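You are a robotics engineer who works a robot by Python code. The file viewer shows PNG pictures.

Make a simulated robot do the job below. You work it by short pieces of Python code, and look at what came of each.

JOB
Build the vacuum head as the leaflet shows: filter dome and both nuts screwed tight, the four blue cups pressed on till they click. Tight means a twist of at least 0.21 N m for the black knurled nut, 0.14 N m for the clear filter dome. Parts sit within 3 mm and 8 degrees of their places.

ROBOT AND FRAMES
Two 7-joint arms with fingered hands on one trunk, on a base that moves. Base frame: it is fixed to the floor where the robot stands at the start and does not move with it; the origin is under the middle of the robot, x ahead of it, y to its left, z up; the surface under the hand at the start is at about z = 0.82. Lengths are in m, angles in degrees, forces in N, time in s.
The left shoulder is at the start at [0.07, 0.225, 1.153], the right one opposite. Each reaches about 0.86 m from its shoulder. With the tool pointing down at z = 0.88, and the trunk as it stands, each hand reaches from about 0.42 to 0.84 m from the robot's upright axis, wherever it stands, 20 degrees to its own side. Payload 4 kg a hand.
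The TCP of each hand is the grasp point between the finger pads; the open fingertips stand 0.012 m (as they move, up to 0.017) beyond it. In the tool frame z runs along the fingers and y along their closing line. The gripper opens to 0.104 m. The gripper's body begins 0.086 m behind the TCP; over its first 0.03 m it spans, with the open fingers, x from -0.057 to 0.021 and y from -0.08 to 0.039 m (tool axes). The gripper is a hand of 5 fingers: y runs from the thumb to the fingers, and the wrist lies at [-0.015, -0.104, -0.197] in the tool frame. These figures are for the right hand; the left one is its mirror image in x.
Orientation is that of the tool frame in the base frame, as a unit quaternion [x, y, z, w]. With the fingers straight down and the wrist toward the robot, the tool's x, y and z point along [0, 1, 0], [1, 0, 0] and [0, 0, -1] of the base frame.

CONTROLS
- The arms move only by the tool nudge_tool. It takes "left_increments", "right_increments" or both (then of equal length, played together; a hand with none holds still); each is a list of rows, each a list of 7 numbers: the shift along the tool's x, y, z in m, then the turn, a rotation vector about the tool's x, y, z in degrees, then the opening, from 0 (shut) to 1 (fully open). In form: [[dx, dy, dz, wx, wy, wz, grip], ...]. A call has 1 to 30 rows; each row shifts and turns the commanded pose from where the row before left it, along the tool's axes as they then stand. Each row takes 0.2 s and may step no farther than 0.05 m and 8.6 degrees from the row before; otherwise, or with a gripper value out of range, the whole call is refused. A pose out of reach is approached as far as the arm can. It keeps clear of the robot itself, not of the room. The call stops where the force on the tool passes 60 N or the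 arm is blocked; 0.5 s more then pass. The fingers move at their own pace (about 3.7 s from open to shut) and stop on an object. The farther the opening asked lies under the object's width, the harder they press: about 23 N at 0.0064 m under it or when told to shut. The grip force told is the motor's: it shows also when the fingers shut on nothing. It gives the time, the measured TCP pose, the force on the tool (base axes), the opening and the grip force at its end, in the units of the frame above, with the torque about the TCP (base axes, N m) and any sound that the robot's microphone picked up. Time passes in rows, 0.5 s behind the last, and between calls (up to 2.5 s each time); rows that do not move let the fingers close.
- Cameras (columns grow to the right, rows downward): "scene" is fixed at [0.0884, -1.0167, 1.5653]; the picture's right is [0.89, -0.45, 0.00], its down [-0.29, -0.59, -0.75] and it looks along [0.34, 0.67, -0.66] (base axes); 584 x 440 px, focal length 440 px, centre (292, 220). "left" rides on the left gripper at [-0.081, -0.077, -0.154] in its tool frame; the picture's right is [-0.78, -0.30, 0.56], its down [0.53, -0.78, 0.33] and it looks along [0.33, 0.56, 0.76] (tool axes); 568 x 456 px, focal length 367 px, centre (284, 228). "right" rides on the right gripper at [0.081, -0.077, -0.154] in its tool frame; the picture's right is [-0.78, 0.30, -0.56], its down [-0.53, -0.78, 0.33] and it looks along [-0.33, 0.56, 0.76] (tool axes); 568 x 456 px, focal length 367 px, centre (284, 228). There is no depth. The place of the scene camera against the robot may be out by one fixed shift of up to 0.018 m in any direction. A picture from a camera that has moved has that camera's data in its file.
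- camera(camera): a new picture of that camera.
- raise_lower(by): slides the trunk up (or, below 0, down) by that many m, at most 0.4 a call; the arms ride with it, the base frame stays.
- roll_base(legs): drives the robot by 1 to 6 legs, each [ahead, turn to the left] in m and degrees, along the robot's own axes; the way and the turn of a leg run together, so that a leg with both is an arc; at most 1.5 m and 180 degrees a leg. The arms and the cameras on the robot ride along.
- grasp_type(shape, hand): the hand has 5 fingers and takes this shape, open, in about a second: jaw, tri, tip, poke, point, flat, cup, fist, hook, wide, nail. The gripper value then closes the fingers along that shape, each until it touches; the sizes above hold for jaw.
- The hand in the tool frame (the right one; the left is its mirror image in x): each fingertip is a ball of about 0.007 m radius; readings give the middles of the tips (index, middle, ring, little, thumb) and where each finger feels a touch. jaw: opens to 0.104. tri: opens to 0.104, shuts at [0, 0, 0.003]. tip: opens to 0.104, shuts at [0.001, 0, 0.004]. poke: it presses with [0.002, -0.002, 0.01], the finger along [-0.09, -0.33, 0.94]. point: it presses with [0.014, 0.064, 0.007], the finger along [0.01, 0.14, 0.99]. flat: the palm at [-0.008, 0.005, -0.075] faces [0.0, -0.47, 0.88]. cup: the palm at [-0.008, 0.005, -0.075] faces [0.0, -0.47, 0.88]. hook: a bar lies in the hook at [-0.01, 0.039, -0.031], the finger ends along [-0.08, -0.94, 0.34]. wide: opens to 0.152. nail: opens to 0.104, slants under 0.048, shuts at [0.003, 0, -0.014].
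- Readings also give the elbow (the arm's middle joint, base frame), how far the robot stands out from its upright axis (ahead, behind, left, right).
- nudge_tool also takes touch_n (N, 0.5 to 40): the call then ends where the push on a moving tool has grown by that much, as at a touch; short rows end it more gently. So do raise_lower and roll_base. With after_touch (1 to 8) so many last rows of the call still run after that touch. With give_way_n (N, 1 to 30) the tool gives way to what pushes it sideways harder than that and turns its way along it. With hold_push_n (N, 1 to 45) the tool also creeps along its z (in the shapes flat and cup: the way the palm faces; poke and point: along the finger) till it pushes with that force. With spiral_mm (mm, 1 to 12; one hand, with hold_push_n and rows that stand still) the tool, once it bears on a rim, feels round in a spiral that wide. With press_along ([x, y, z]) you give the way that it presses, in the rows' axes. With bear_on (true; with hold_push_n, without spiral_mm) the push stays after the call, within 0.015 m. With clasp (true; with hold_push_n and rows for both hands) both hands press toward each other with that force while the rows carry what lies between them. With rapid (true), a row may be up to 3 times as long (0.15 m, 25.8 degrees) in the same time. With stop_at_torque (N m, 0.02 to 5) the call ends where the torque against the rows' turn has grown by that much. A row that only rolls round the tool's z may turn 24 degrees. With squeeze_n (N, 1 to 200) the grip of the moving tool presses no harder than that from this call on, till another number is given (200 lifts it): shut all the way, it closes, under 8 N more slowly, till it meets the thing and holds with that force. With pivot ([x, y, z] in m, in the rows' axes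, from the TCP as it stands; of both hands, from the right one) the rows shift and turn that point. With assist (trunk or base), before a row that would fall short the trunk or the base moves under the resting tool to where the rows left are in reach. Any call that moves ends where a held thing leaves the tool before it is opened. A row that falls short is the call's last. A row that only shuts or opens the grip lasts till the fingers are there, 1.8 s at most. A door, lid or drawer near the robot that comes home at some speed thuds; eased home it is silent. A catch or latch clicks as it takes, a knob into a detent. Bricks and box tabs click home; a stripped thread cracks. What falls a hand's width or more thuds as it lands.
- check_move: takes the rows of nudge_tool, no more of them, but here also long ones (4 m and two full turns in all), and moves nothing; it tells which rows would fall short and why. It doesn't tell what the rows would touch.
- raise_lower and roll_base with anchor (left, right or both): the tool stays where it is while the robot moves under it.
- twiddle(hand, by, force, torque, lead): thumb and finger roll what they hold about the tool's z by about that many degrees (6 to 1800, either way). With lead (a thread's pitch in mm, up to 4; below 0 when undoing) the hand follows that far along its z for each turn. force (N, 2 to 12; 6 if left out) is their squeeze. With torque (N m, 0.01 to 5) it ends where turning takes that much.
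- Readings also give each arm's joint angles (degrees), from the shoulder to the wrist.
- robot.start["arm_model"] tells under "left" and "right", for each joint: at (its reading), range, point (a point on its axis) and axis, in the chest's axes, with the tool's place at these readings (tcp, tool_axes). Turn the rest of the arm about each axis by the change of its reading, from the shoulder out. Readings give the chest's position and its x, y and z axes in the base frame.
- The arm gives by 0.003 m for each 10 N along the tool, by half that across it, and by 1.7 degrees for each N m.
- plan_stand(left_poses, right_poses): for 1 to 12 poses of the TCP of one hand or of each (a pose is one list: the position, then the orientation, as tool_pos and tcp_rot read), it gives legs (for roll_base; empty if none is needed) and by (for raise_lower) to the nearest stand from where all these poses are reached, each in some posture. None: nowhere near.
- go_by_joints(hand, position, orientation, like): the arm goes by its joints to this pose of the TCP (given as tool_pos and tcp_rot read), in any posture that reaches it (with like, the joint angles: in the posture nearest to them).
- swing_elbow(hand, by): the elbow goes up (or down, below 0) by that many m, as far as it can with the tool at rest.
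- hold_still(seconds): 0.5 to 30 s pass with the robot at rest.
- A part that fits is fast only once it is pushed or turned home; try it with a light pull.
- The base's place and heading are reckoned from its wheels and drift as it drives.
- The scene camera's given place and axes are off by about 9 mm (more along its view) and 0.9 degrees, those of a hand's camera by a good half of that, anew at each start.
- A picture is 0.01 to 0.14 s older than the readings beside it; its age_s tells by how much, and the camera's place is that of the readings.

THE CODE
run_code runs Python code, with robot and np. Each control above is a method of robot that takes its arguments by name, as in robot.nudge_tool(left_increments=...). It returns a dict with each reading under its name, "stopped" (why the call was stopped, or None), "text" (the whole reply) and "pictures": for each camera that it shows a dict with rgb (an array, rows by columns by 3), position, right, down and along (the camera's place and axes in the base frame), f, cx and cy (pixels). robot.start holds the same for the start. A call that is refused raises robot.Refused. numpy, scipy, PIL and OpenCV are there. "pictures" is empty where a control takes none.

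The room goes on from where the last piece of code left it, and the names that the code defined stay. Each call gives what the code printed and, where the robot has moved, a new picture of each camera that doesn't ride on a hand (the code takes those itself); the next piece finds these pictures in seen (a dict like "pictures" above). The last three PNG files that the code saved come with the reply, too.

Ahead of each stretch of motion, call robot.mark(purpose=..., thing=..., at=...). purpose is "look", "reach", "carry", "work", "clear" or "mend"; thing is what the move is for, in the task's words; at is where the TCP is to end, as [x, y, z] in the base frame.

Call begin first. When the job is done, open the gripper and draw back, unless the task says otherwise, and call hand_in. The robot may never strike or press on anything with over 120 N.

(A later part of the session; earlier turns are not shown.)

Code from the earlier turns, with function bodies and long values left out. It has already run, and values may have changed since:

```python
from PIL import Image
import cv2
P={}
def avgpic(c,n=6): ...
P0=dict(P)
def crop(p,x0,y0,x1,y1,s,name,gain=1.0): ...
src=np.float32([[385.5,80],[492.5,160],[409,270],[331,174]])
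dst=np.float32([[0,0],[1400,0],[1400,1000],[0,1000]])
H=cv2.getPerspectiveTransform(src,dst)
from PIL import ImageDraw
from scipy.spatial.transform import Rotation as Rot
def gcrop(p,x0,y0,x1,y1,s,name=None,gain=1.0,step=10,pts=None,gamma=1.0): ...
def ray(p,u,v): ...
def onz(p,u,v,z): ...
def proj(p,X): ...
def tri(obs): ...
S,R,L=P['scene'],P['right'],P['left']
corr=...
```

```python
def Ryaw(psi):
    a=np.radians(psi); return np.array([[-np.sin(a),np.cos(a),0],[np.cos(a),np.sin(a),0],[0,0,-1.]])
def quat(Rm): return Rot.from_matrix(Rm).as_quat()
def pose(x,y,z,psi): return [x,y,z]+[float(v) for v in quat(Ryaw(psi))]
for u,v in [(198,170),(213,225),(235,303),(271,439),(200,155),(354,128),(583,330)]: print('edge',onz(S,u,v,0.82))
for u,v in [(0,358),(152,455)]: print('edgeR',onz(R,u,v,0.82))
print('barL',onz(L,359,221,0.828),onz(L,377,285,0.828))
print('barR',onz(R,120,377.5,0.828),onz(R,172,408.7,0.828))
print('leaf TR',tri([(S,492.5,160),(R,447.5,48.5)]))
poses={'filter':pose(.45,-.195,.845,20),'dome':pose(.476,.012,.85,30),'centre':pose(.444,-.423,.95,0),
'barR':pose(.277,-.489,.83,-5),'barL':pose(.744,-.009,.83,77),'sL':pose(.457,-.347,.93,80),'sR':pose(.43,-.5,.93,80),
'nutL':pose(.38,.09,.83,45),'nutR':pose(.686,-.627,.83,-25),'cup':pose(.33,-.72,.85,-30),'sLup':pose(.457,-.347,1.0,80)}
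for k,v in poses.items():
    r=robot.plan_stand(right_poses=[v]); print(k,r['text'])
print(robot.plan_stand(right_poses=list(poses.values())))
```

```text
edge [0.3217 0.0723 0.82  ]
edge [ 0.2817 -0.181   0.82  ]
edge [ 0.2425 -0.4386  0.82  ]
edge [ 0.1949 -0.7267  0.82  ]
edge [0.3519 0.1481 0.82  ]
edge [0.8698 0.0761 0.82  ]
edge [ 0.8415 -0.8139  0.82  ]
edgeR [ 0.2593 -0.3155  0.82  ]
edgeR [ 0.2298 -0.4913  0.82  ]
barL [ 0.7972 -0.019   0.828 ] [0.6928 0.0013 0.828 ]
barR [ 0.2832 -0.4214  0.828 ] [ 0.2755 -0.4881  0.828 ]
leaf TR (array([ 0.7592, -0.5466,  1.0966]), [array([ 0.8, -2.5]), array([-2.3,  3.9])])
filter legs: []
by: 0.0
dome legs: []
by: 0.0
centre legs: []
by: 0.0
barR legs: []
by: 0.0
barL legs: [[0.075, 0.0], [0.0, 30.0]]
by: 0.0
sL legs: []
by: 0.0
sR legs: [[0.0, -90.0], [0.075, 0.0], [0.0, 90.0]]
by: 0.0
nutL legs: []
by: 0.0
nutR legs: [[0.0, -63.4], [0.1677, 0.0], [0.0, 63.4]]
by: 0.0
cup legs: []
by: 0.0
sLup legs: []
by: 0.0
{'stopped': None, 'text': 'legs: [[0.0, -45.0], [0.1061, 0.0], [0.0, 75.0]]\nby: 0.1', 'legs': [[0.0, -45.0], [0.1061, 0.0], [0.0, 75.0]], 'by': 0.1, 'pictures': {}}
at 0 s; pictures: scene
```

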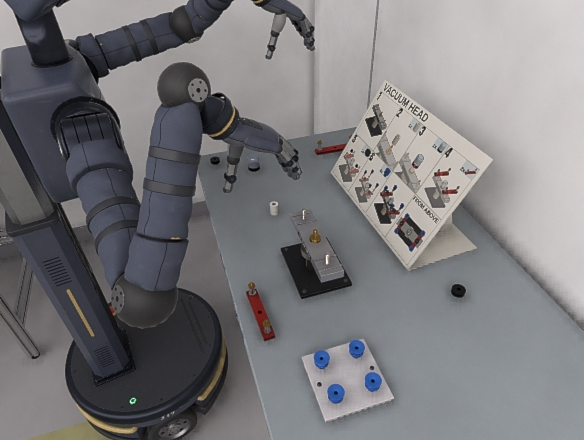

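```python
from scipy.optimize import least_squares
AM=robot.start['arm_model']
def rotm(a,t):
    a=a/np.linalg.norm(a);K=np.array([[0,-a[2],a[1]],[a[2],0,-a[0]],[-a[1],a[0],0]]);return np.eye(3)+np.sin(t)*K+(1-np.cos(t))*K@K
AMn={h:{k:np.array(v) for k,v in AM[h].items()} for h in AM}
def fk(h,q):
    m=AMn[h];Rm=np.eye(3);t=np.zeros(3);pts=[];axs=[]
    for i in range(7):
        p=Rm@m['point'][i]+t;a=Rm@m['axis'][i];pts.append(p);axs.append(a)
        Ri=rotm(a,np.radians(q[i]-m['at'][i]));Rm=Ri@Rm;t=Ri@(t-p)+p
    return Rm@m['tcp']+t,Rm@m['tool_axes'].T,np.array(pts),np.array(axs)
def ik(h,p,Rm,q0,iters=80):
    q=np.array(q0,float);lo,hi=AMn[h]['range'].T
    for it in range(iters):
        x,Rc,pts,axs=fk(h,q)
        e=np.r_[p-x,0.3*Rot.from_matrix(Rm@Rc.T).as_rotvec()]
        if np.linalg.norm(e)<2e-4: return q,True,pts
        J=np.r_[np.cross(axs,x-pts).T,0.3*axs.T]
        dq=np.degrees(J.T@np.linalg.solve(J@J.T+1e-4*np.eye(6),e))
        dq*=min(1,20/np.abs(dq).max()); q=np.clip(q+dq,lo+2,hi-2)
    return q,False,pts
rng=np.random.default_rng(0)
def sols(h,p,psi,base=(0,0,0),zc=1.153,n=14):
    Rb=rotm(np.array([0,0,1.]),np.radians(base[2]));o=np.array([base[0],base[1],zc])
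    out=[]
    lo,hi=AMn[h]['range'].T
    for i in range(n):
        q0=np.array([rng.uniform(0,90),rng.uniform(0,70),rng.uniform(-80,40),rng.uniform(50,110),rng.uniform(-120,120),rng.choice([-70,70]),rng.uniform(-120,120)])
        q,ok,pts=ik(h,Rb.T@(np.array(p)-o),Rb.T@Ryaw(psi),q0)
        if ok: out.append((q,Rb@pts[3]+o))
    return out
for h,p,psi in [('right',(.43,-.5,.93),80),('right',(.277,-.489,.83),-5),('right',(.43,-.5,.93),-100),('left',(.457,-.347,.93),-100),('left',(.444,-.423,.95),-60)]:
    print(h,p,psi)
    for q,e in sols(h,p,psi): print('   ',q.round(0),e.round(2))
print('wall',onz(S,197,216,0),onz(S,5,262,0),onz(L,262,327,0),onz(L,310,311,0))
print('leg',proj(S,[0.37,0.1,0]),proj(S,[0.37,0.1,0.4]))
gcrop(S,170,140,290,440,4,'a.png',gain=1.3,step=20)
```

```text
right (0.43, -0.5, 0.93) 80
    [ 101.   84. -107.   78.  -50.   83.   89.] [ 0.12 -0.55  1.16]
    [ 24.  59.   9.  78. -88. 113. 101.] [ 0.16 -0.51  1.01]
    [ 31.  79. -24.  78. 116. -93. -84.] [ 0.12 -0.55  1.1 ]
    [  24.   59.    9.   78.   92. -113.  -79.] [ 0.16 -0.51  1.01]
    [ 28.  77. -18.  78. 114. -95. -84.] [ 0.12 -0.54  1.09]
    [ 39.  81. -35.  78. -61.  90.  94.] [ 0.12 -0.55  1.12]
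    [ 37.  81. -33.  78. 119. -91. -86.] [ 0.12 -0.55  1.11]
    [-31. 114.  -2.  78. -20.  70.  71.] [ 0.16 -0.53  1.26]
    [ 24.  59.   9.  78. -88. 113. 101.] [ 0.16 -0.51  1.01]
    [ 50.  83. -49.  78. -58.  88.  93.] [ 0.12 -0.55  1.13]
    [  24.   59.    9.   78.   92. -113.  -79.] [ 0.16 -0.51  1.01]
    [ 98.  11. 104.  78.  88. 113.  14.] [ 0.39 -0.3   1.19]
right (0.277, -0.489, 0.83) -5
    [-17.  14.  61. 128.  49. -96. -27.] [-0.01 -0.32  0.85]
    [  69.  122. -107.  128.   53.  -21.   33.] [-0.08 -0.51  1.21]
    [ -36.   25.   55.  128. -122.   78.  166.] [-0.09 -0.38  0.91]
    [ 53. 121. -98. 128.  37. -15.  53.] [-0.05 -0.52  1.24]
    [ -6. 126. -65. 128. 123.  25. -15.] [ 0.1  -0.5   1.33]
    [   4.    4.   70.  128. -146.  113.  133.] [ 0.1  -0.27  0.83]
    [-34.  24.  56. 128.  57. -80. -15.] [-0.09 -0.38  0.9 ]
    [ 40. 120. -91. 128.  13. -12.  81.] [-0.03 -0.52  1.27]
    [ 69.   3. 107. 128. 146. 113.  57.] [ 0.38 -0.26  1.03]
    [ 10. 122. -73. 128. -46. -17. 148.] [ 0.05 -0.51  1.31]
    [   4.    4.   70.  128.   34. -113.  -47.] [ 0.1  -0.27  0.83]
    [  62.  121. -103.  128.   47.  -18.   41.] [-0.07 -0.52  1.22]
    [-20.  16.  60. 128.  51. -94. -25.] [-0.03 -0.33  0.86]
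    [ 73.   4. 109. 128. 144. 111.  54.] [ 0.38 -0.27  1.05]
right (0.43, -0.5, 0.93) -100
    [  43.   -6.   38.  110.  -66. -103.   28.] [ 0.3  -0.2   0.92]
    [  60.  -21.   60.  110.   98.   81. -158.] [ 0.35 -0.12  1.  ]
    [  37.    2.   30.  110.  123.  113. -146.] [ 0.28 -0.25  0.9 ]
    [  37.    2.   30.  110.  -57. -113.   34.] [ 0.28 -0.25  0.9 ]
    [  98.   77. -104.  110. -118.  108.  -51.] [ 0.16 -0.54  1.16]
    [131.  -4. 144. 110. -22.  22. -82.] [ 0.33 -0.22  1.36]
left (0.457, -0.347, 0.93) -100
left (0.444, -0.423, 0.95) -60
wall [0.4402 0.8481 0.    ] [-0.5014  0.9338  0.    ] [1.0943 0.7383 0.    ] [1.0477 0.4926 0.    ]
leg [233.9599 322.8181] [224.4949 257.5051]
at 0 s; pictures: a.png
```

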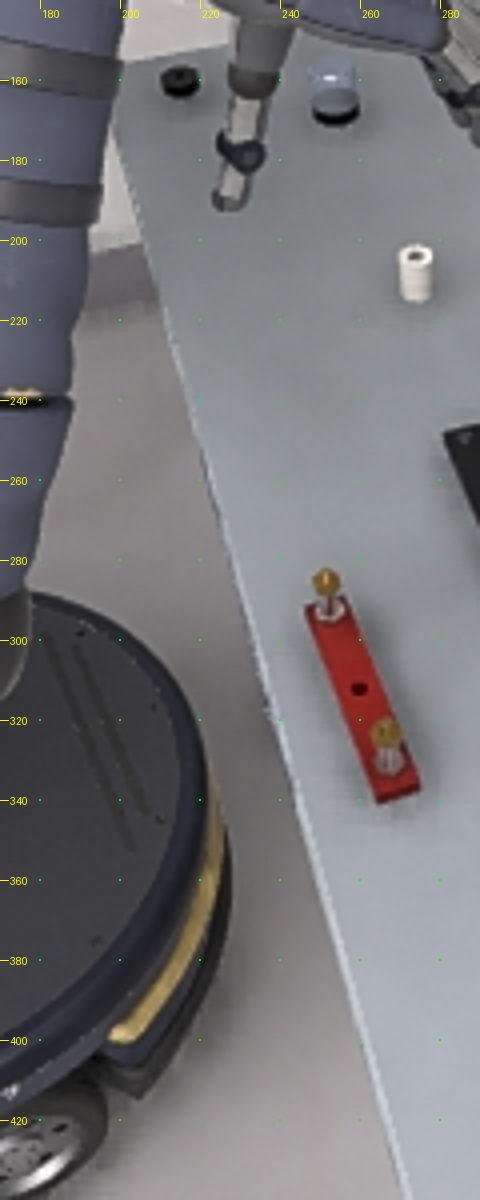

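```python
st=robot.start
def toolpose(r,h): return np.array(r[h+'_tool_pos']),Rot.from_quat(r[h+'_tcp_rot']).as_matrix()
def tipsw(r,h):
    p,Rm=toolpose(r,h); return p+np.array(r[h+'_fingertips'])@Rm.T
th=np.radians(np.arange(0,360,4))
pts=[proj(S,[0.27*np.cos(t),0.27*np.sin(t),z]) for t in th for z in (0.1,0.3)]
gcrop(S,30,250,280,440,4,'a.png',gain=1.5,step=20,pts=pts)
pts=list(proj(S,tipsw(st,'right')))+list(proj(S,tipsw(st,'left')))
print(np.array(pts))
gcrop(S,210,10,330,200,7,'b.png',gain=1.3,pts=pts)
pts=list(proj(R,tipsw(st,'right'))); print(np.array(pts))
gcrop(R,200,140,460,456,4,'c.png',gain=1.3,pts=pts,step=20)
print(st['right_tcp_rot'],st['right_tool_pos'])
```

```text
[[285.784  166.036 ]
 [290.6865 171.0227]
 [294.9582 174.6889]
 [298.3956 170.2201]
 [226.4989 184.7405]
 [313.8558  44.9061]
 [310.9567  42.7852]
 [308.3596  39.1682]
 [304.8458  30.2917]
 [270.5175  51.6302]]
[[298.5775 206.4656]
 [319.5355 220.5436]
 [344.6058 235.022 ]
 [383.4551 239.2063]
 [236.9502 416.9117]]
[0.706, 0.708, 0.0, 0.0] [0.3186, -0.4222, 1.1164]
at 0 s; pictures: a.png, b.png, c.png
```

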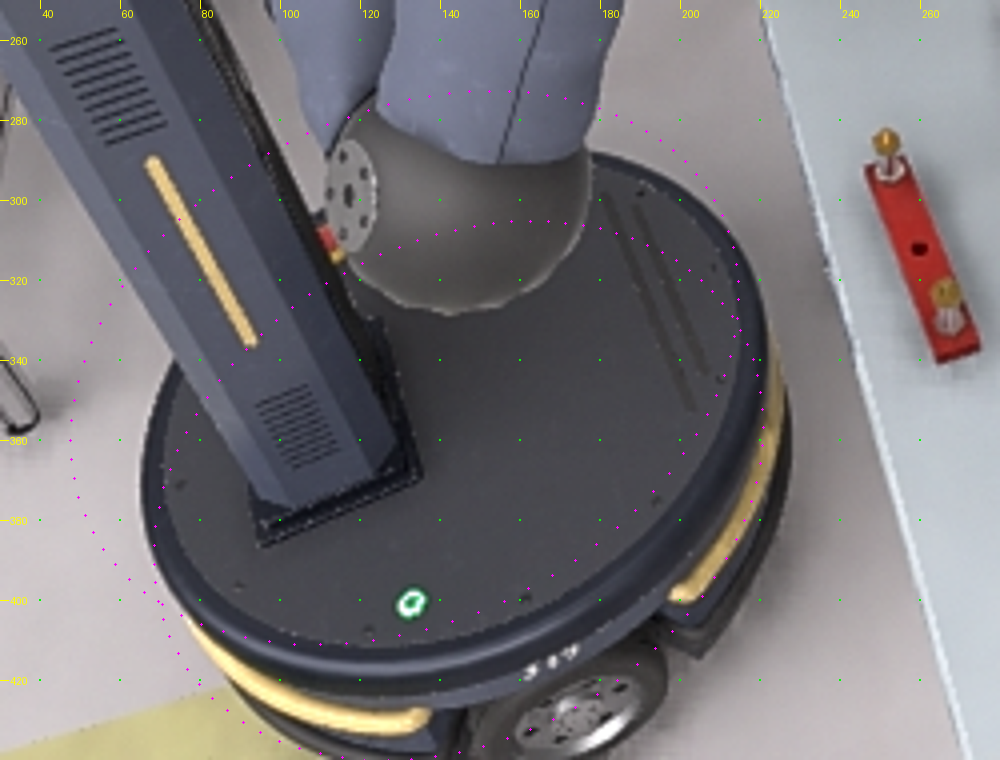

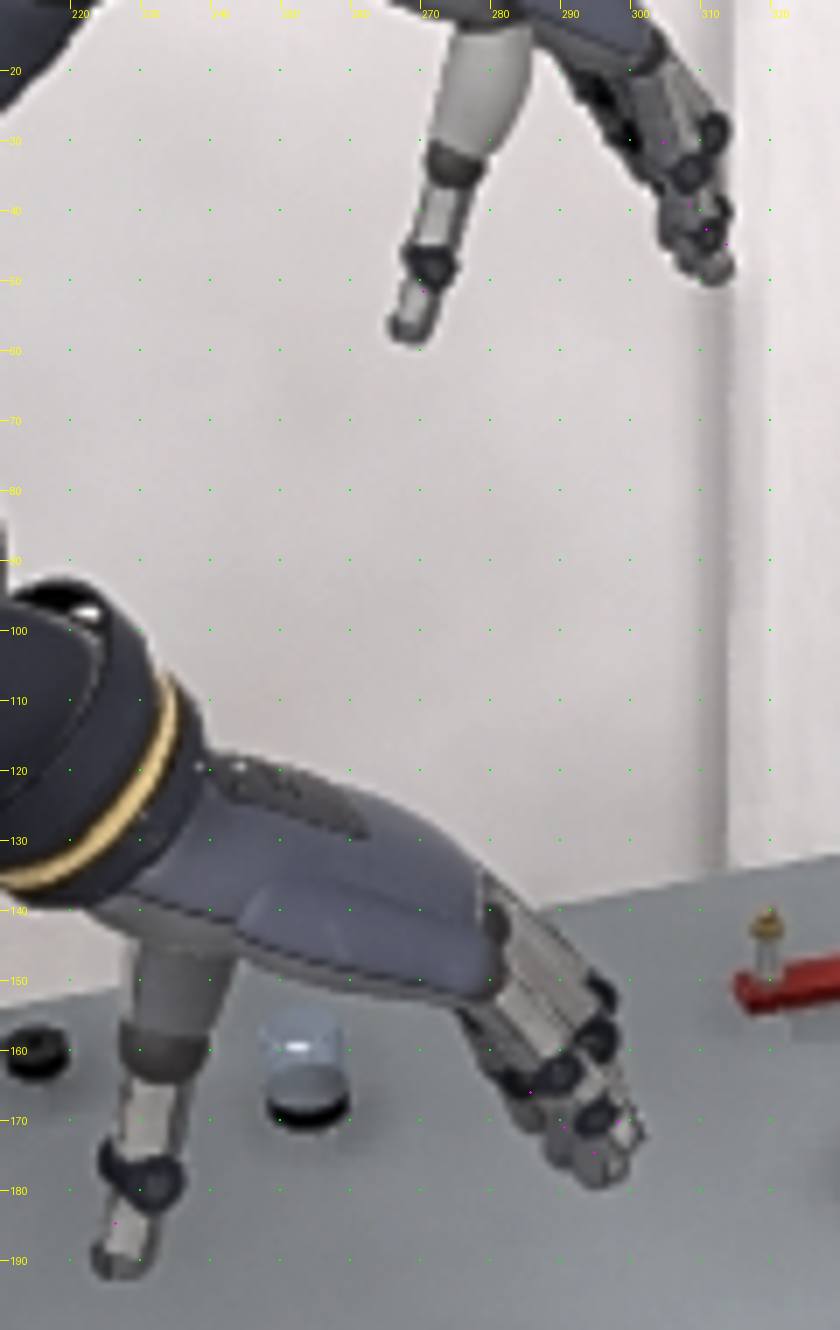

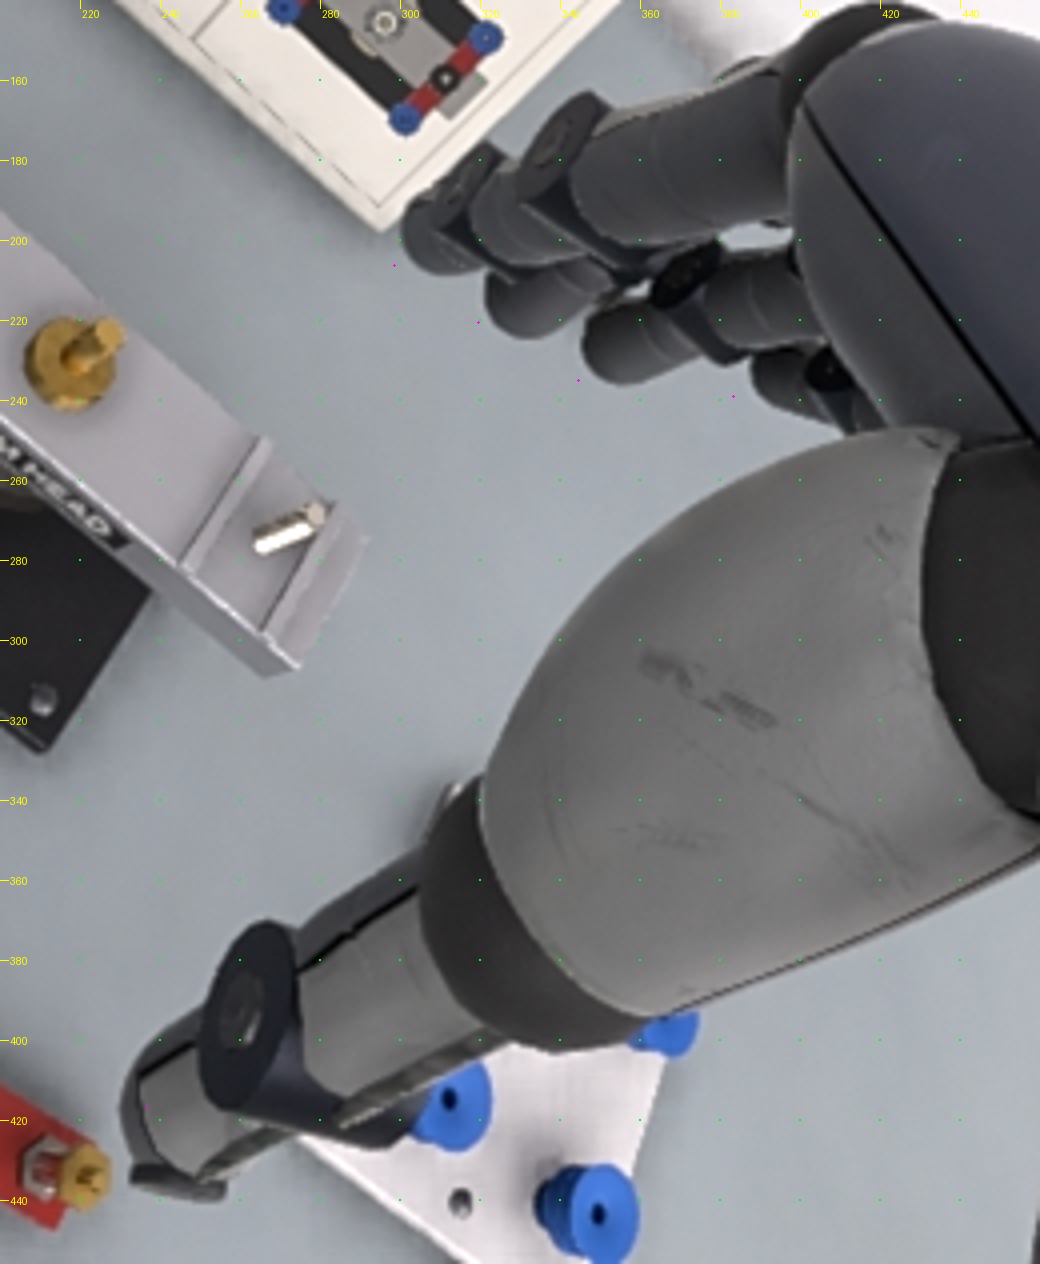

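```python
pts=list(proj(L,tipsw(st,'left'))); print(np.array(pts))
gcrop(L,150,150,380,456,4,'c.png',gain=1.6,pts=pts,step=20)
def camR(p): return np.array([p['right'],p['down'],p['along']]).T
def ortho(M):
    U,_,Vt=np.linalg.svd(M); return U@Vt
for h in ['left','right']:
    p,Rm=toolpose(st,h); print(Rm.T@camR(P[h]),Rm.T@(P[h]['position']-p))
r=robot.camera(camera='right'); print(r.keys(), r['text'])
import os; print(os.listdir('.'))
```

```text
[[265.0097 208.3422]
 [243.5128 222.7318]
 [219.9107 233.2662]
 [181.9061 240.4157]
 [328.0766 421.2166]]
[[-0.7752  0.535   0.336 ]
 [-0.297  -0.778   0.5538]
 [ 0.5576  0.3294  0.7618]] [-0.082  -0.0763 -0.1541]
[[-0.7771 -0.5334 -0.3341]
 [ 0.2947 -0.7774  0.5557]
 [-0.5561  0.3334  0.7613]] [ 0.08   -0.0772 -0.1555]
dict_keys(['stopped', 'text', 'taken', 'pictures']) taken
['now.json', '.link', '.new', 'a.png', '.mark', 'c.png', 'scene.png', '.shown', 'printed.txt', 'left.png', 'pics', 'b.png', 'right.png']
at 0 s; pictures: c.png
```

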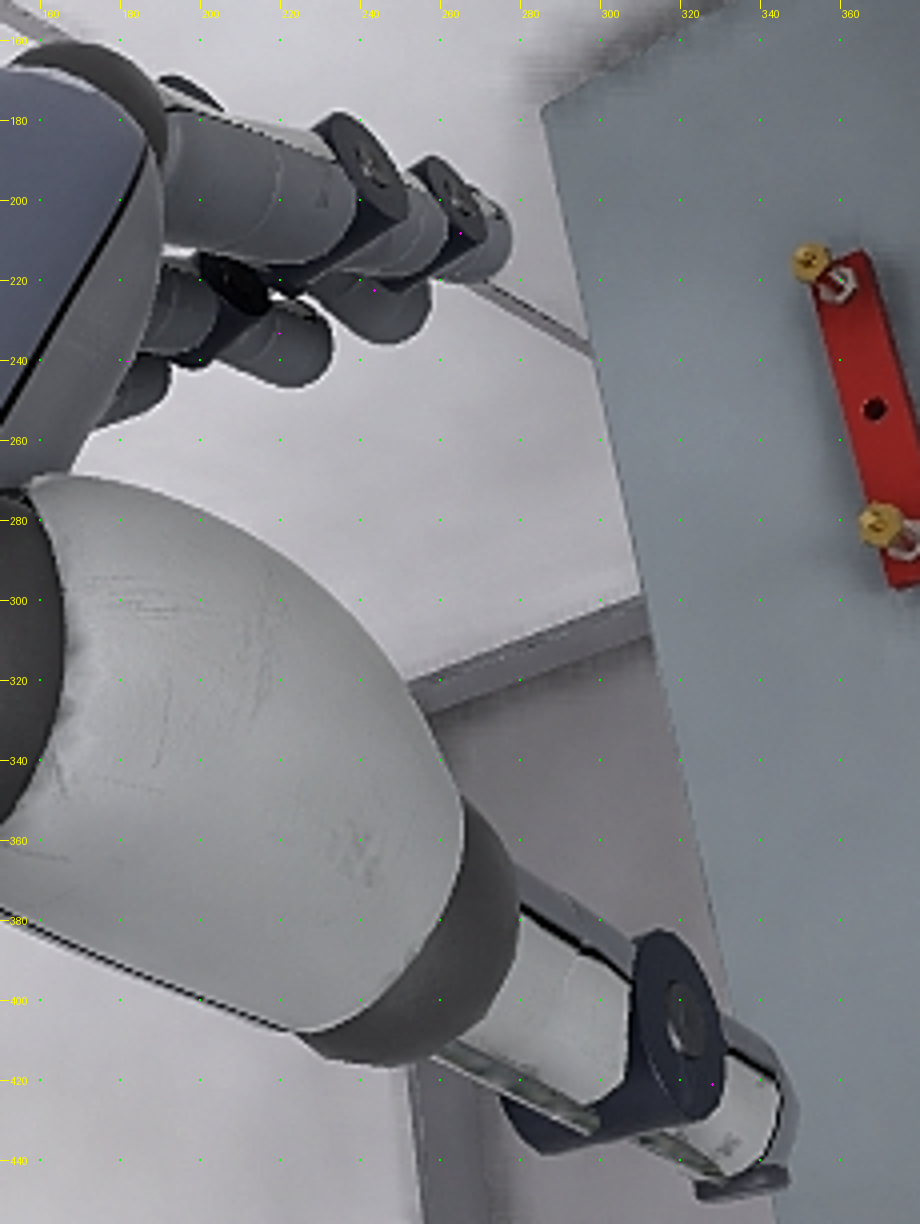

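```python
MR={'right':ortho(np.array([[-0.776,-0.5342,-0.335],[0.2959,-0.7777,0.5548],[-0.5568,0.3314,0.7615]]))}
MR['left']=np.diag([-1,1,1.])@MR['right']@np.diag([-1,1,1.])
MT={'right':np.array([0.081,-0.0768,-0.1543]),'left':np.array([-0.081,-0.0768,-0.1543])}
V={};OBS=[];TOBS=[];WOBS=[];PRI=[];LM={}
CAL={'scene':np.zeros(6),'right':np.zeros(6),'left':np.zeros(6),'stand0':np.zeros(3)}
DV={}
def rv(w): return Rot.from_rotvec(w).as_matrix()
def addview(name,h,p,r=None,stand=1):
    v=dict(h=h,pic=p,stand=stand,r=r)
    if h!='scene':
        Rc=ortho(camR(p))@MR[h].T; tc=p['position']-Rc@MT[h]
        t2,R2=toolpose(r,h)
        v['R']=ortho(Rc+R2); v['t']=(p['position']-v['R']@MT[h]+t2)/2
        v['diff']=np.r_[(tc-t2)*1000,np.degrees(Rot.from_matrix(Rc@R2.T).as_rotvec())]
        DV[name]=np.zeros(6)
    V[name]=v
def vtool(name,cal=None,dv=None):
    cal=cal or CAL; dv=dv or DV; v=V[name]; d=dv.get(name,np.zeros(6))
    t=v['t']+d[:3]; Rm=rv(d[3:])@v['R']
    if v['stand']==0:
        s=cal['stand0'];Q=rv([0,0,s[2]]);t=Q@t+[s[0],s[1],0];Rm=Q@Rm
    return t,Rm
def mkcam(p,pos,Rc):
    q=dict(p);q['position']=pos;q['right'],q['down'],q['along']=Rc.T;return q
def tcam(h,cal=None):
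    c=(cal or CAL)[h]; return mkcam(P0[h],MT[h]+c[:3],rv(c[3:])@MR[h])
def cam(name,cal=None,dv=None):
    cal=cal or CAL; v=V[name];p=v['pic'];c=cal[v['h']]
    if v['h']=='scene': return mkcam(p,P0['scene']['position']+c[:3],rv(c[3:])@ortho(camR(P0['scene'])))
    t,Rm=vtool(name,cal,dv);h=v['h']
    return mkcam(p,t+Rm@(MT[h]+c[:3]),Rm@rv(c[3:])@MR[h])
def ob(view,d,s=0.6):
    global OBS
    OBS=[o for o in OBS if not(o[0]==view and o[1] in d)]
    for k,uv in d.items(): OBS.append((view,k,np.array(uv,float),s))
SIG0=[1e-5,1e-5,1e-5]
def BA(verbose=True,thr=1.3):
    names=sorted({o[1] for o in OBS});vs=sorted({o[0] for o in OBS if o[0] in DV}|{o[0] for o in WOBS})
    for n in names:
        if n not in LM:
            os_=[(cam(o[0]),*o[2]) for o in OBS if o[1]==n]
            LM[n]=tri(os_)[0] if len(os_)>1 else onz(*os_[0],0.83)
    def unpack(x):
        cal={'scene':x[:6],'right':x[6:12],'left':x[12:18],'stand0':x[18:21]}
        dv={n:x[21+6*i:27+6*i] for i,n in enumerate(vs)};k=21+6*len(vs)
        lm={n:x[k+3*i:k+3*i+3] for i,n in enumerate(names)}
        return cal,dv,lm
    byv={}
    for o in OBS: byv.setdefault(o[0],[]).append(o)
    def res(x):
        cal,dv,lm=unpack(x);out=[]
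        for vn,os_ in byv.items():
            c=cam(vn,cal,dv)
            out.append(((proj(c,np.array([lm[o[1]] for o in os_]))-np.array([o[2] for o in os_]))/np.array([[o[3]] for o in os_])).ravel())
        tc={h:tcam(h,cal) for h in('left','right')}
        for h,X,uv,s in TOBS: out.append((proj(tc[h],X)-uv)/s)
        sc=cam('S',cal,dv)
        for vn,X,uv,s in WOBS:
            t,Rm=vtool(vn,cal,dv); out.append((proj(sc,t+Rm@X)-uv)/s)
        for f in PRI: out.append(np.atleast_1d(f(lm)))
        out.append(cal['scene']/np.r_[[0.013]*3,[0.012]*3])
        for h in('left','right'): out.append(cal[h]/np.r_[[0.004]*3,[0.007]*3])
        out.append(cal['stand0']/SIG0)
        for n in vs: out.append(dv[n]/np.r_[[0.0004]*3,[0.0012]*3])
        out.append(np.concatenate([(lm[n]-LM[n])/1.0 for n in names]))
        return np.concatenate(out)
    x0=np.concatenate([CAL[k] for k in('scene','right','left','stand0')]+[DV[n] for n in vs]+[LM[n] for n in names])
    s=least_squares(res,x0,x_scale=0.001,max_nfev=12,ftol=1e-5)
    cal,dv,lm=unpack(s.x);CAL.update(cal);DV.update(dv);LM.update(lm)
    sd=np.sqrt(np.diag(np.linalg.inv(s.jac.T@s.jac)));c2,_,l2=unpack(sd)
    global LSD; LSD=l2
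    print('cost',round(2*s.cost,1),'n',len(s.fun)-len(x0)-3*len(names))
    for k in cal: print(k,(cal[k]*1000).round(1),'+-',(c2[k]*1000).round(1))
    for o in OBS:
        e=proj(cam(o[0]),LM[o[1]])-o[2]
        if np.abs(e).max()>thr: print('  res',o[0],o[1],e.round(1))
    if verbose:
        for n in (names if verbose is True else verbose): print(n,LM[n],(l2[n]*1000).round(1))
addview('S','scene',S);addview('R0','right',R,st,0);addview('L0','left',L,st,0)
ob('S',{k:a for k,(a,b) in corr.items()},0.5);ob('R0',{k:b for k,(a,b) in corr.items()})
ob('S',{'cupA':(321.5,358.5),'cupB':(356.7,347.8),'cupC':(335.9,392.9),'cupD':(372.8,381.0),'tray1':(319.4,384.4),'tray2':(372,367.8),'barL_hole':(335,147.5),'leaf_bl':(330.7,172.8),'barLb1':(319.7,140.3),'nutL':(215,159),'nutR':(458.5,289)},0.5)
ob('R0',{'cupA':(312.3,414.8),'cupC':(349.6,443.6),'tray1':(315.2,440.8)})
ob('L0',{'barL_hole':(368.7,252.3),'leaf_bl':(468,261.5),'barLb1':(368.5,280.5)})
ob('S',{'leaf_tl':(385.5,80),'leaf_tr':(492.5,160)},1.0);ob('L0',{'leaf_tl':(345,51)},1.0);ob('R0',{'leaf_tr':(447.5,48.5)},1.0)
jt=np.array([[0.006,0.058,0.003],[-0.011,0.059,0.0036],[-0.028,0.0593,-0.0002],[-0.043,0.0574,-0.0187],[0,-0.059,0.0021]]);mir=np.array([-1,1,1])
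TOBS=[('right',jt[i],np.array(uv),1.5) for i,uv in enumerate([(311.5,198),(332.5,213.5),(356.5,225.5),(398.5,233),(247,417)])]
TOBS+=[('left',jt[i]*mir,np.array(uv),1.5) for i,uv in enumerate([(267,209.5),(247,225),(222.5,236.5),(182,243),(333,427)])]
WOBS=[('R0',jt[4],np.array([227.5,188.5]),1.0),('R0',jt[2],np.array([295.5,175.7]),1.0),('L0',jt[4]*mir,np.array([268.7,56]),1.0),('L0',jt[0]*mir,np.array([312,48]),1.0)]
PRI=[lambda l:(l['barR_hole'][2]-0.828)/0.004,lambda l:(l['barL_hole'][2]-l['barR_hole'][2])/0.0002,
lambda l:(l['studL_top'][2]-l['studR_top'][2])/0.0002,lambda l:(l['bolt1'][2]-l['bolt2'][2])/0.0003,lambda l:(l['leaf_bl'][2]-l['leaf_br'][2])/0.001,
lambda l:np.array([l['cupA'][2]-l['cup'+k][2] for k in 'BCD'])/0.0002,lambda l:(l['tray1'][2]-l['tray2'][2])/0.0003,
lambda l:((l['studL_top']+l['studR_top'])/2-l['spig_top'])[:2]/0.0002,lambda l:(l['nutL'][2]-l['nutR'][2])/0.0002,lambda l:(l['nutL'][2]-l['barR_hole'][2]-0.003)/0.002,
lambda l:(l['barb1'][2]-l['barLb1'][2])/0.0005]
BA()
```

```text
cost 19.5 n 57
scene [-1.6 -8.1  8.  10.3 13.7 -8.6] +- [3.2 4.1 4.9 4.5 4.1 3.1]
right [-1.8 -0.6  9.6  3.9  0.4 -4.4] +- [1.1 0.9 1.1 4.4 4.9 3.5]
left [ 1.1  3.1  1.4 -0.5  1.   3.5] +- [1.2 1.1 1.3 4.9 5.5 4.7]
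stand0 [0. 0. 0.] +- [0. 0. 0.]
barL_hole [ 0.7451 -0.0095  0.8302] [2.7 2.3 2.5]
barLb1 [0.6929 0.0005 0.8665] [2.3 2.2 2.6]
barR_hole [ 0.2728 -0.4854  0.8302] [1.6 1.8 2.5]
barb1 [ 0.2786 -0.4346  0.8666] [1.3 1.5 2.5]
beam_c [ 0.3987 -0.5204  0.9105] [1.6 1.6 2.2]
beam_c2 [ 0.4324 -0.3155  0.9097] [1.8 1.5 2.9]
bolt1 [ 0.4033 -0.3468  0.8323] [1.7 1.6 2.9]
bolt2 [ 0.381  -0.4808  0.8323] [1.7 1.7 2.9]
cupA [ 0.3255 -0.6499  0.8519] [1.8 2.4 2.5]
cupB [ 0.3949 -0.661   0.8519] [2.3 2.6 2.5]
cupC [ 0.3143 -0.7187  0.8519] [2.  2.8 2.5]
cupD [ 0.383  -0.7299  0.8519] [2.4 2.8 2.5]
filter_top [ 0.443  -0.1962  0.8485] [2.6 3.  4.5]
leaf_bl [ 0.6655 -0.1157  0.8245] [2.2 2.1 3. ]
leaf_br [ 0.6234 -0.5325  0.8244] [3.1 2.  3. ]
leaf_tl [ 0.8132 -0.1318  1.0849] [3.7 1.5 2.8]
leaf_tr [ 0.7677 -0.5468  1.0861] [4.  2.  2.5]
nutL [0.3851 0.1065 0.8332] [2.7 5.6 3.2]
nutR [ 0.677  -0.6317  0.8332] [4.4 2.8 3.2]
plate_c [ 0.3943 -0.334   0.8277] [1.8 1.7 3.5]
spig_top [ 0.4392 -0.4215  0.9378] [1.4 1.2 2.1]
studL_top [ 0.4514 -0.3476  0.9377] [1.5 1.2 2. ]
studR_top [ 0.4269 -0.4955  0.9377] [1.5 1.4 2. ]
tray1 [ 0.3035 -0.6815  0.829 ] [2.  2.6 2.8]
tray2 [ 0.4063 -0.6982  0.829 ] [2.5 2.8 2.8]
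at 0 s; pictures: none, as the robot has not moved
```

```python
def steprow(p0,R0,p1,R1,g):
    return [float(v) for v in np.r_[R0.T@(p1-p0),np.degrees(Rot.from_matrix(R0.T@R1).as_rotvec()),g]]
last=st
def chk(h,wps,base=(0,0,0),dz=0,g=0.5):
    Rb=rv([0,0,np.radians(base[2])]);o=np.array([base[0],base[1],dz])
    p,Rm=toolpose(last,h);rows=[]
    for w in wps:
        p1=Rb.T@(np.array(w[:3])-o);R1=Rb.T@Ryaw(w[3]);rows.append(steprow(p,Rm,p1,R1,g));p,Rm=p1,R1
    return robot.check_move(**{h+'_increments':rows})['text']
seqR1=[(.443,-.196,.95,10),(.443,-.196,.84,10),(.44,-.3,1.0,0),(.439,-.4215,.99,-20),(.439,-.4215,.93,-20),(.439,-.4215,.99,-20),(.476,.012,.92,40),(.476,.012,.85,40),(.439,-.4215,1.01,-20),(.439,-.4215,.94,-20),(.439,-.4215,.99,-20),(.273,-.485,.93,-6),(.273,-.485,.828,-6),(.273,-.485,.9,-6),(.35,-.49,.98,40),(.427,-.4955,.97,80.6),(.427,-.4955,.92,80.6),(.427,-.4955,.99,80.6),(.677,-.632,.9,-15),(.677,-.632,.828,-15),(.427,-.4955,.98,-20),(.427,-.4955,.93,-20),(.314,-.719,.92,-30),(.314,-.719,.84,-30)]
seqL=[(.745,-.0095,.98,-101),(.745,-.0095,.828,-101),(.745,-.0095,.88,-101),(.55,-.05,.98,-100),(.451,-.3476,.98,-99.4),(.451,-.3476,.92,-99.4),(.451,-.3476,1.0,-99.4),(.385,.106,.92,-60),(.385,.106,.828,-60),(.385,.106,.92,-60),(.451,-.3476,.98,-99.4),(.451,-.3476,.93,-99.4)]
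for b,dz in [((0.0796,-0.007,-10),0),((0.0796,-0.007,-10),0.04),((0.0755,-0.037,-12),0.04)]:
    print(b,dz);print(chk('right',seqR1,b,dz));print(chk('left',seqL,b,dz))
```

```text
(0.0796, -0.007, -10) 0
right hand would fall short: row 1, 2, 3, 19, 20 (row 1: joint 4 at its end (1 is at the shoulder); short by 0.234 m and 13.0 degrees; another posture of the arm reaches the last pose; with assist the robot looks for a place from which the rows are in reach)
right fingertips at the last pose, as now bent (base frame): [[0.411, -0.675, 0.837], [0.406, -0.691, 0.836], [0.4, -0.707, 0.84], [0.393, -0.72, 0.859], [0.299, -0.64, 0.838]]
left hand would fall short: row 8, 9, 10, 11 (row 8: joint 4 at its end (1 is at the shoulder); short by 0.14 m and 12.0 degrees; another posture of the arm reaches the last pose; with assist the robot looks for a place from which the rows are in reach)
left fingertips at the last pose, as now bent (base frame): [[0.419, -0.328, 0.927], [0.436, -0.329, 0.926], [0.453, -0.33, 0.93], [0.468, -0.327, 0.949], [0.424, -0.211, 0.928]]
(0.0796, -0.007, -10) 0.04
right hand would fall short: row 1, 2, 3 (row 1: joint 4 at its end (1 is at the shoulder); short by 0.261 m and 13.0 degrees; another posture of the arm reaches the last pose; with assist the robot looks for a place from which the rows are in reach)
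right fingertips at the last pose, as now bent (base frame): [[0.411, -0.675, 0.797], [0.406, -0.691, 0.796], [0.4, -0.707, 0.8], [0.393, -0.72, 0.819], [0.299, -0.64, 0.798]]
left hand would fall short: row 8, 9, 10, 11 (row 8: joint 4 at its end (1 is at the shoulder); short by 0.134 m and 11.0 degrees; another posture of the arm reaches the last pose; with assist the robot looks for a place from which the rows are in reach)
left fingertips at the last pose, as now bent (base frame): [[0.419, -0.328, 0.887], [0.436, -0.329, 0.886], [0.453, -0.33, 0.89], [0.468, -0.327, 0.909], [0.424, -0.211, 0.888]]
(0.0755, -0.037, -12) 0.04
right hand would fall short: row 1, 2, 3, 12 (row 1: joint 4 at its end (1 is at the shoulder); short by 0.296 m and 16.0 degrees; another posture of the arm reaches the last pose; with assist the robot looks for a place from which the rows are in reach)
right fingertips at the last pose, as now bent (base frame): [[0.432, -0.63, 0.797], [0.428, -0.646, 0.796], [0.422, -0.662, 0.8], [0.416, -0.676, 0.819], [0.319, -0.599, 0.798]]
left hand would fall short: row 8, 9, 10, 11 (row 8: joint 4 at its end (1 is at the shoulder); short by 0.161 m and 14.0 degrees; another posture of the arm reaches the last pose; with assist the robot looks for a place from which the rows are in reach)
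left fingertips at the last pose, as now bent (base frame): [[0.428, -0.283, 0.887], [0.445, -0.284, 0.886], [0.462, -0.284, 0.89], [0.477, -0.28, 0.909], [0.429, -0.166, 0.888]]
at 0 s; pictures: scene
```

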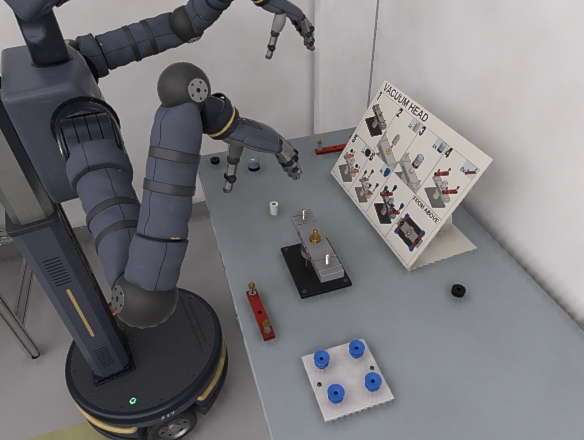

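```python
seqR1=[(.42,-.30,1.0,35),(.443,-.196,.92,55),(.443,-.196,.84,55),(.443,-.196,.9,55),(.44,-.3,.99,35),(.439,-.4215,.99,10),(.439,-.4215,.93,10),(.439,-.4215,.99,10),(.47,-.25,.99,30),(.476,.012,.92,45),(.476,.012,.85,45),(.47,-.25,.99,30),(.439,-.4215,1.01,10),(.439,-.4215,.94,10),(.439,-.4215,.99,10),(.273,-.485,.93,-6),(.273,-.485,.828,-6),(.273,-.485,.9,-6),(.35,-.49,.98,40),(.427,-.4955,.97,80.6),(.427,-.4955,.92,80.6),(.427,-.4955,.99,80.6),(.677,-.632,.9,-15),(.677,-.632,.828,-15),(.427,-.4955,.98,0),(.427,-.4955,.93,0)]
seqR2=[(.427,-.4955,.99,0),(.47,-.25,.99,30),(.385,.106,.9,55),(.385,.106,.828,55),(.47,-.25,.99,40),(.451,-.3476,.98,30),(.451,-.3476,.93,30),(.451,-.3476,1.0,30),(.314,-.719,.92,-10),(.314,-.719,.84,-10),(.35,-.6,1.0,0),(.376,-.487,1.0,10),(.376,-.487,.95,10),(.4,-.339,1.0,10),(.4,-.339,.95,10)]
seqL=[(.745,-.0095,.98,-101),(.745,-.0095,.828,-101),(.745,-.0095,.88,-101),(.55,-.05,.98,-100),(.451,-.3476,.98,-99.4),(.451,-.3476,.92,-99.4),(.451,-.3476,1.0,-99.4),(.6,.3,1.05,-40)]
for b,dz in [((0.0796,-0.007,-10),0.04),((0.0796,-0.007,-10),0.06),((0.0796,-0.007,-10),0.08),((0.07,-0.007,-10),0.06)]:
    print(b,dz)
    for h,s in (('right',seqR1),('right',seqR2),('left',seqL)): print('  ',chk(h,s,b,dz).split('\n')[0])
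```

```text
(0.0796, -0.007, -10) 0.04
   right hand would fall short: row 23, 24, 25 (row 23: joint 1 at its end (1 is at the shoulder); short by 0.042 m and 13.0 degrees; another posture of the arm reaches the last pose; with assist the robot looks for a place from which the rows are in reach)
   right hand would fall short: row 14 (row 14: joint 2, 4, 5 at its end (1 is at the shoulder); short by 0.017 m and 0.0 degrees; another posture of the arm reaches the last pose; with assist the robot looks for a place from which the rows are in reach)
   every row is in reach
(0.0796, -0.007, -10) 0.06
   right hand would fall short: row 23, 24, 25 (row 23: joint 1 at its end (1 is at the shoulder); short by 0.062 m and 20.0 degrees; another posture of the arm reaches the last pose; with assist the robot looks for a place from which the rows are in reach)
   right hand would fall short: row 14 (row 14: joint 4 at its end (1 is at the shoulder); short by 0.011 m and 0.0 degrees; another posture of the arm reaches the last pose; with assist the robot looks for a place from which the rows are in reach)
   every row is in reach
(0.0796, -0.007, -10) 0.08
   right hand would fall short: row 23, 24, 25 (row 23: joint 1 at its end (1 is at the shoulder); short by 0.085 m and 27.0 degrees; another posture of the arm reaches the last pose; with assist the robot looks for a place from which the rows are in reach)
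   right hand would fall short: row 14 (row 14: joint 2, 4 at its end (1 is at the shoulder); short by 0.008 m and 0.0 degrees; another posture of the arm reaches the last pose; with assist the robot looks for a place from which the rows are in reach)
   every row is in reach
(0.07, -0.007, -10) 0.06
   right hand would fall short: row 23, 24, 25 (row 23: joint 1 at its end (1 is at the shoulder); short by 0.075 m and 24.0 degrees; another posture of the arm reaches the last pose; with assist the robot looks for a place from which the rows are in reach)
   every row is in reach
   every row is in reach
at 0 s; pictures: scene
```

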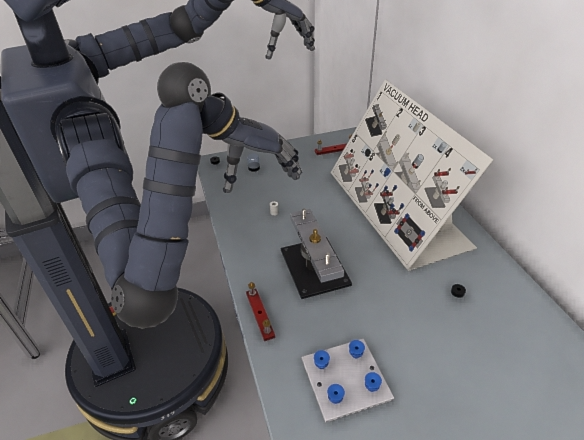

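```python
from scipy.interpolate import PchipInterpolator
LOG=[]
def show(r,h='right'):
    global last
    last=r;LOG.append(r)
    p,Rm=toolpose(r,h)
    print('t',r['time_s'],'stopped',r['stopped'],h,p,'yaw %.1f'%np.degrees(np.arctan2(Rm[1,1],Rm[0,1])),'z',Rm[:2,2].round(3),'F',r[h+'_force'],'T',r[h+'_wrist_torque'],'w',r[h+'_width'],'g',r[h+'_grasp_force'])
    print('   q',r[h+'_joint angles'],'elbow',r[h+'_elbow'],'chest',r['chest position'])
    for l in r['text'].split('\n'):
        if l.split(':')[0] not in st: print('   >>',l)
def snap(name,h='right',n=3):
    p=avgpic(h,n);addview(name,h,p,last);return p
def full(name,fn,gain=1.2): 
    p=V[name]['pic'];gcrop(p,0,0,p['rgb'].shape[1],p['rgb'].shape[0],2,fn,gain=gain,step=50)
robot.mark(purpose='reach',thing='white filter element',at=[0.443,-0.196,0.84])
r=robot.roll_base(legs=[[0.076,-10]]);show(r);print(r['robot x, y, heading'],r['stands out'])
snap('R1');snap('L1','left')
if not r['stopped']:
    r=robot.raise_lower(by=0.07);show(r);show(r,'left')
    snap('R2');snap('L2','left')
    full('R2','a.png');full('L2','b.png',1.6)
    for n in ['R0','R1','R2','L0','L1','L2']: print(n,V[n]['diff'].round(2))
```

```text
t 1.7 stopped None right [ 0.3161 -0.4763  1.1177] yaw -9.7 z [0. 0.] F [0.3, -0.4, -0.4] T [0.0, 0.01, 0.0] w 0.1034 g 0.1
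   q [-4.1, 70.2, 60.4, 130.9, 90.0, -112.7, 25.2] elbow [0.0547, -0.5524, 1.0612] chest [0.0752, -0.0058, 1.1527]
[0.0757, -0.0049, -9.7] [0.657, 0.27, 0.308, 0.611]
t 3.1 stopped None right [ 0.317  -0.4775  1.1871] yaw -9.7 z [-0.001  0.002] F [0.0, 0.6, 1.0] T [-0.05, 0.0, -0.02] w 0.1034 g 0.1
   q [-4.1, 69.9, 60.2, 131.0, 89.7, -112.7, 25.1] elbow [0.0555, -0.5528, 1.1288] chest [0.0754, -0.006, 1.2255]
t 3.1 stopped None left [ 0.6417 -0.1381  1.2427] yaw -9.8 z [0. 0.] F [-0.5, 1.1, 0.0] T [-0.02, 0.06, 0.01] w 0.1035 g 0.1
   q [95.5, 3.5, -56.9, 78.9, 50.8, -109.3, 59.0] elbow [0.5068, 0.1495, 1.2653] chest [0.0754, -0.006, 1.2255]
R0 [-0.19 -0.77  1.18  0.09 -0.08 -0.03]
R1 [ 0.18  0.57  0.86  0.01 -0.16 -0.12]
R2 [ 0.19 -0.49 -0.88 -0.11 -0.06  0.  ]
L0 [ 0.32 -0.81 -0.2   0.09  0.08 -0.02]
L1 [ 0.61 -0.14 -0.04 -0.07 -0.09  0.02]
L2 [ 0.86 -0.81 -0.66 -0.03 -0.05 -0.03]
at 3 s; pictures: scene, a.png, b.png
```

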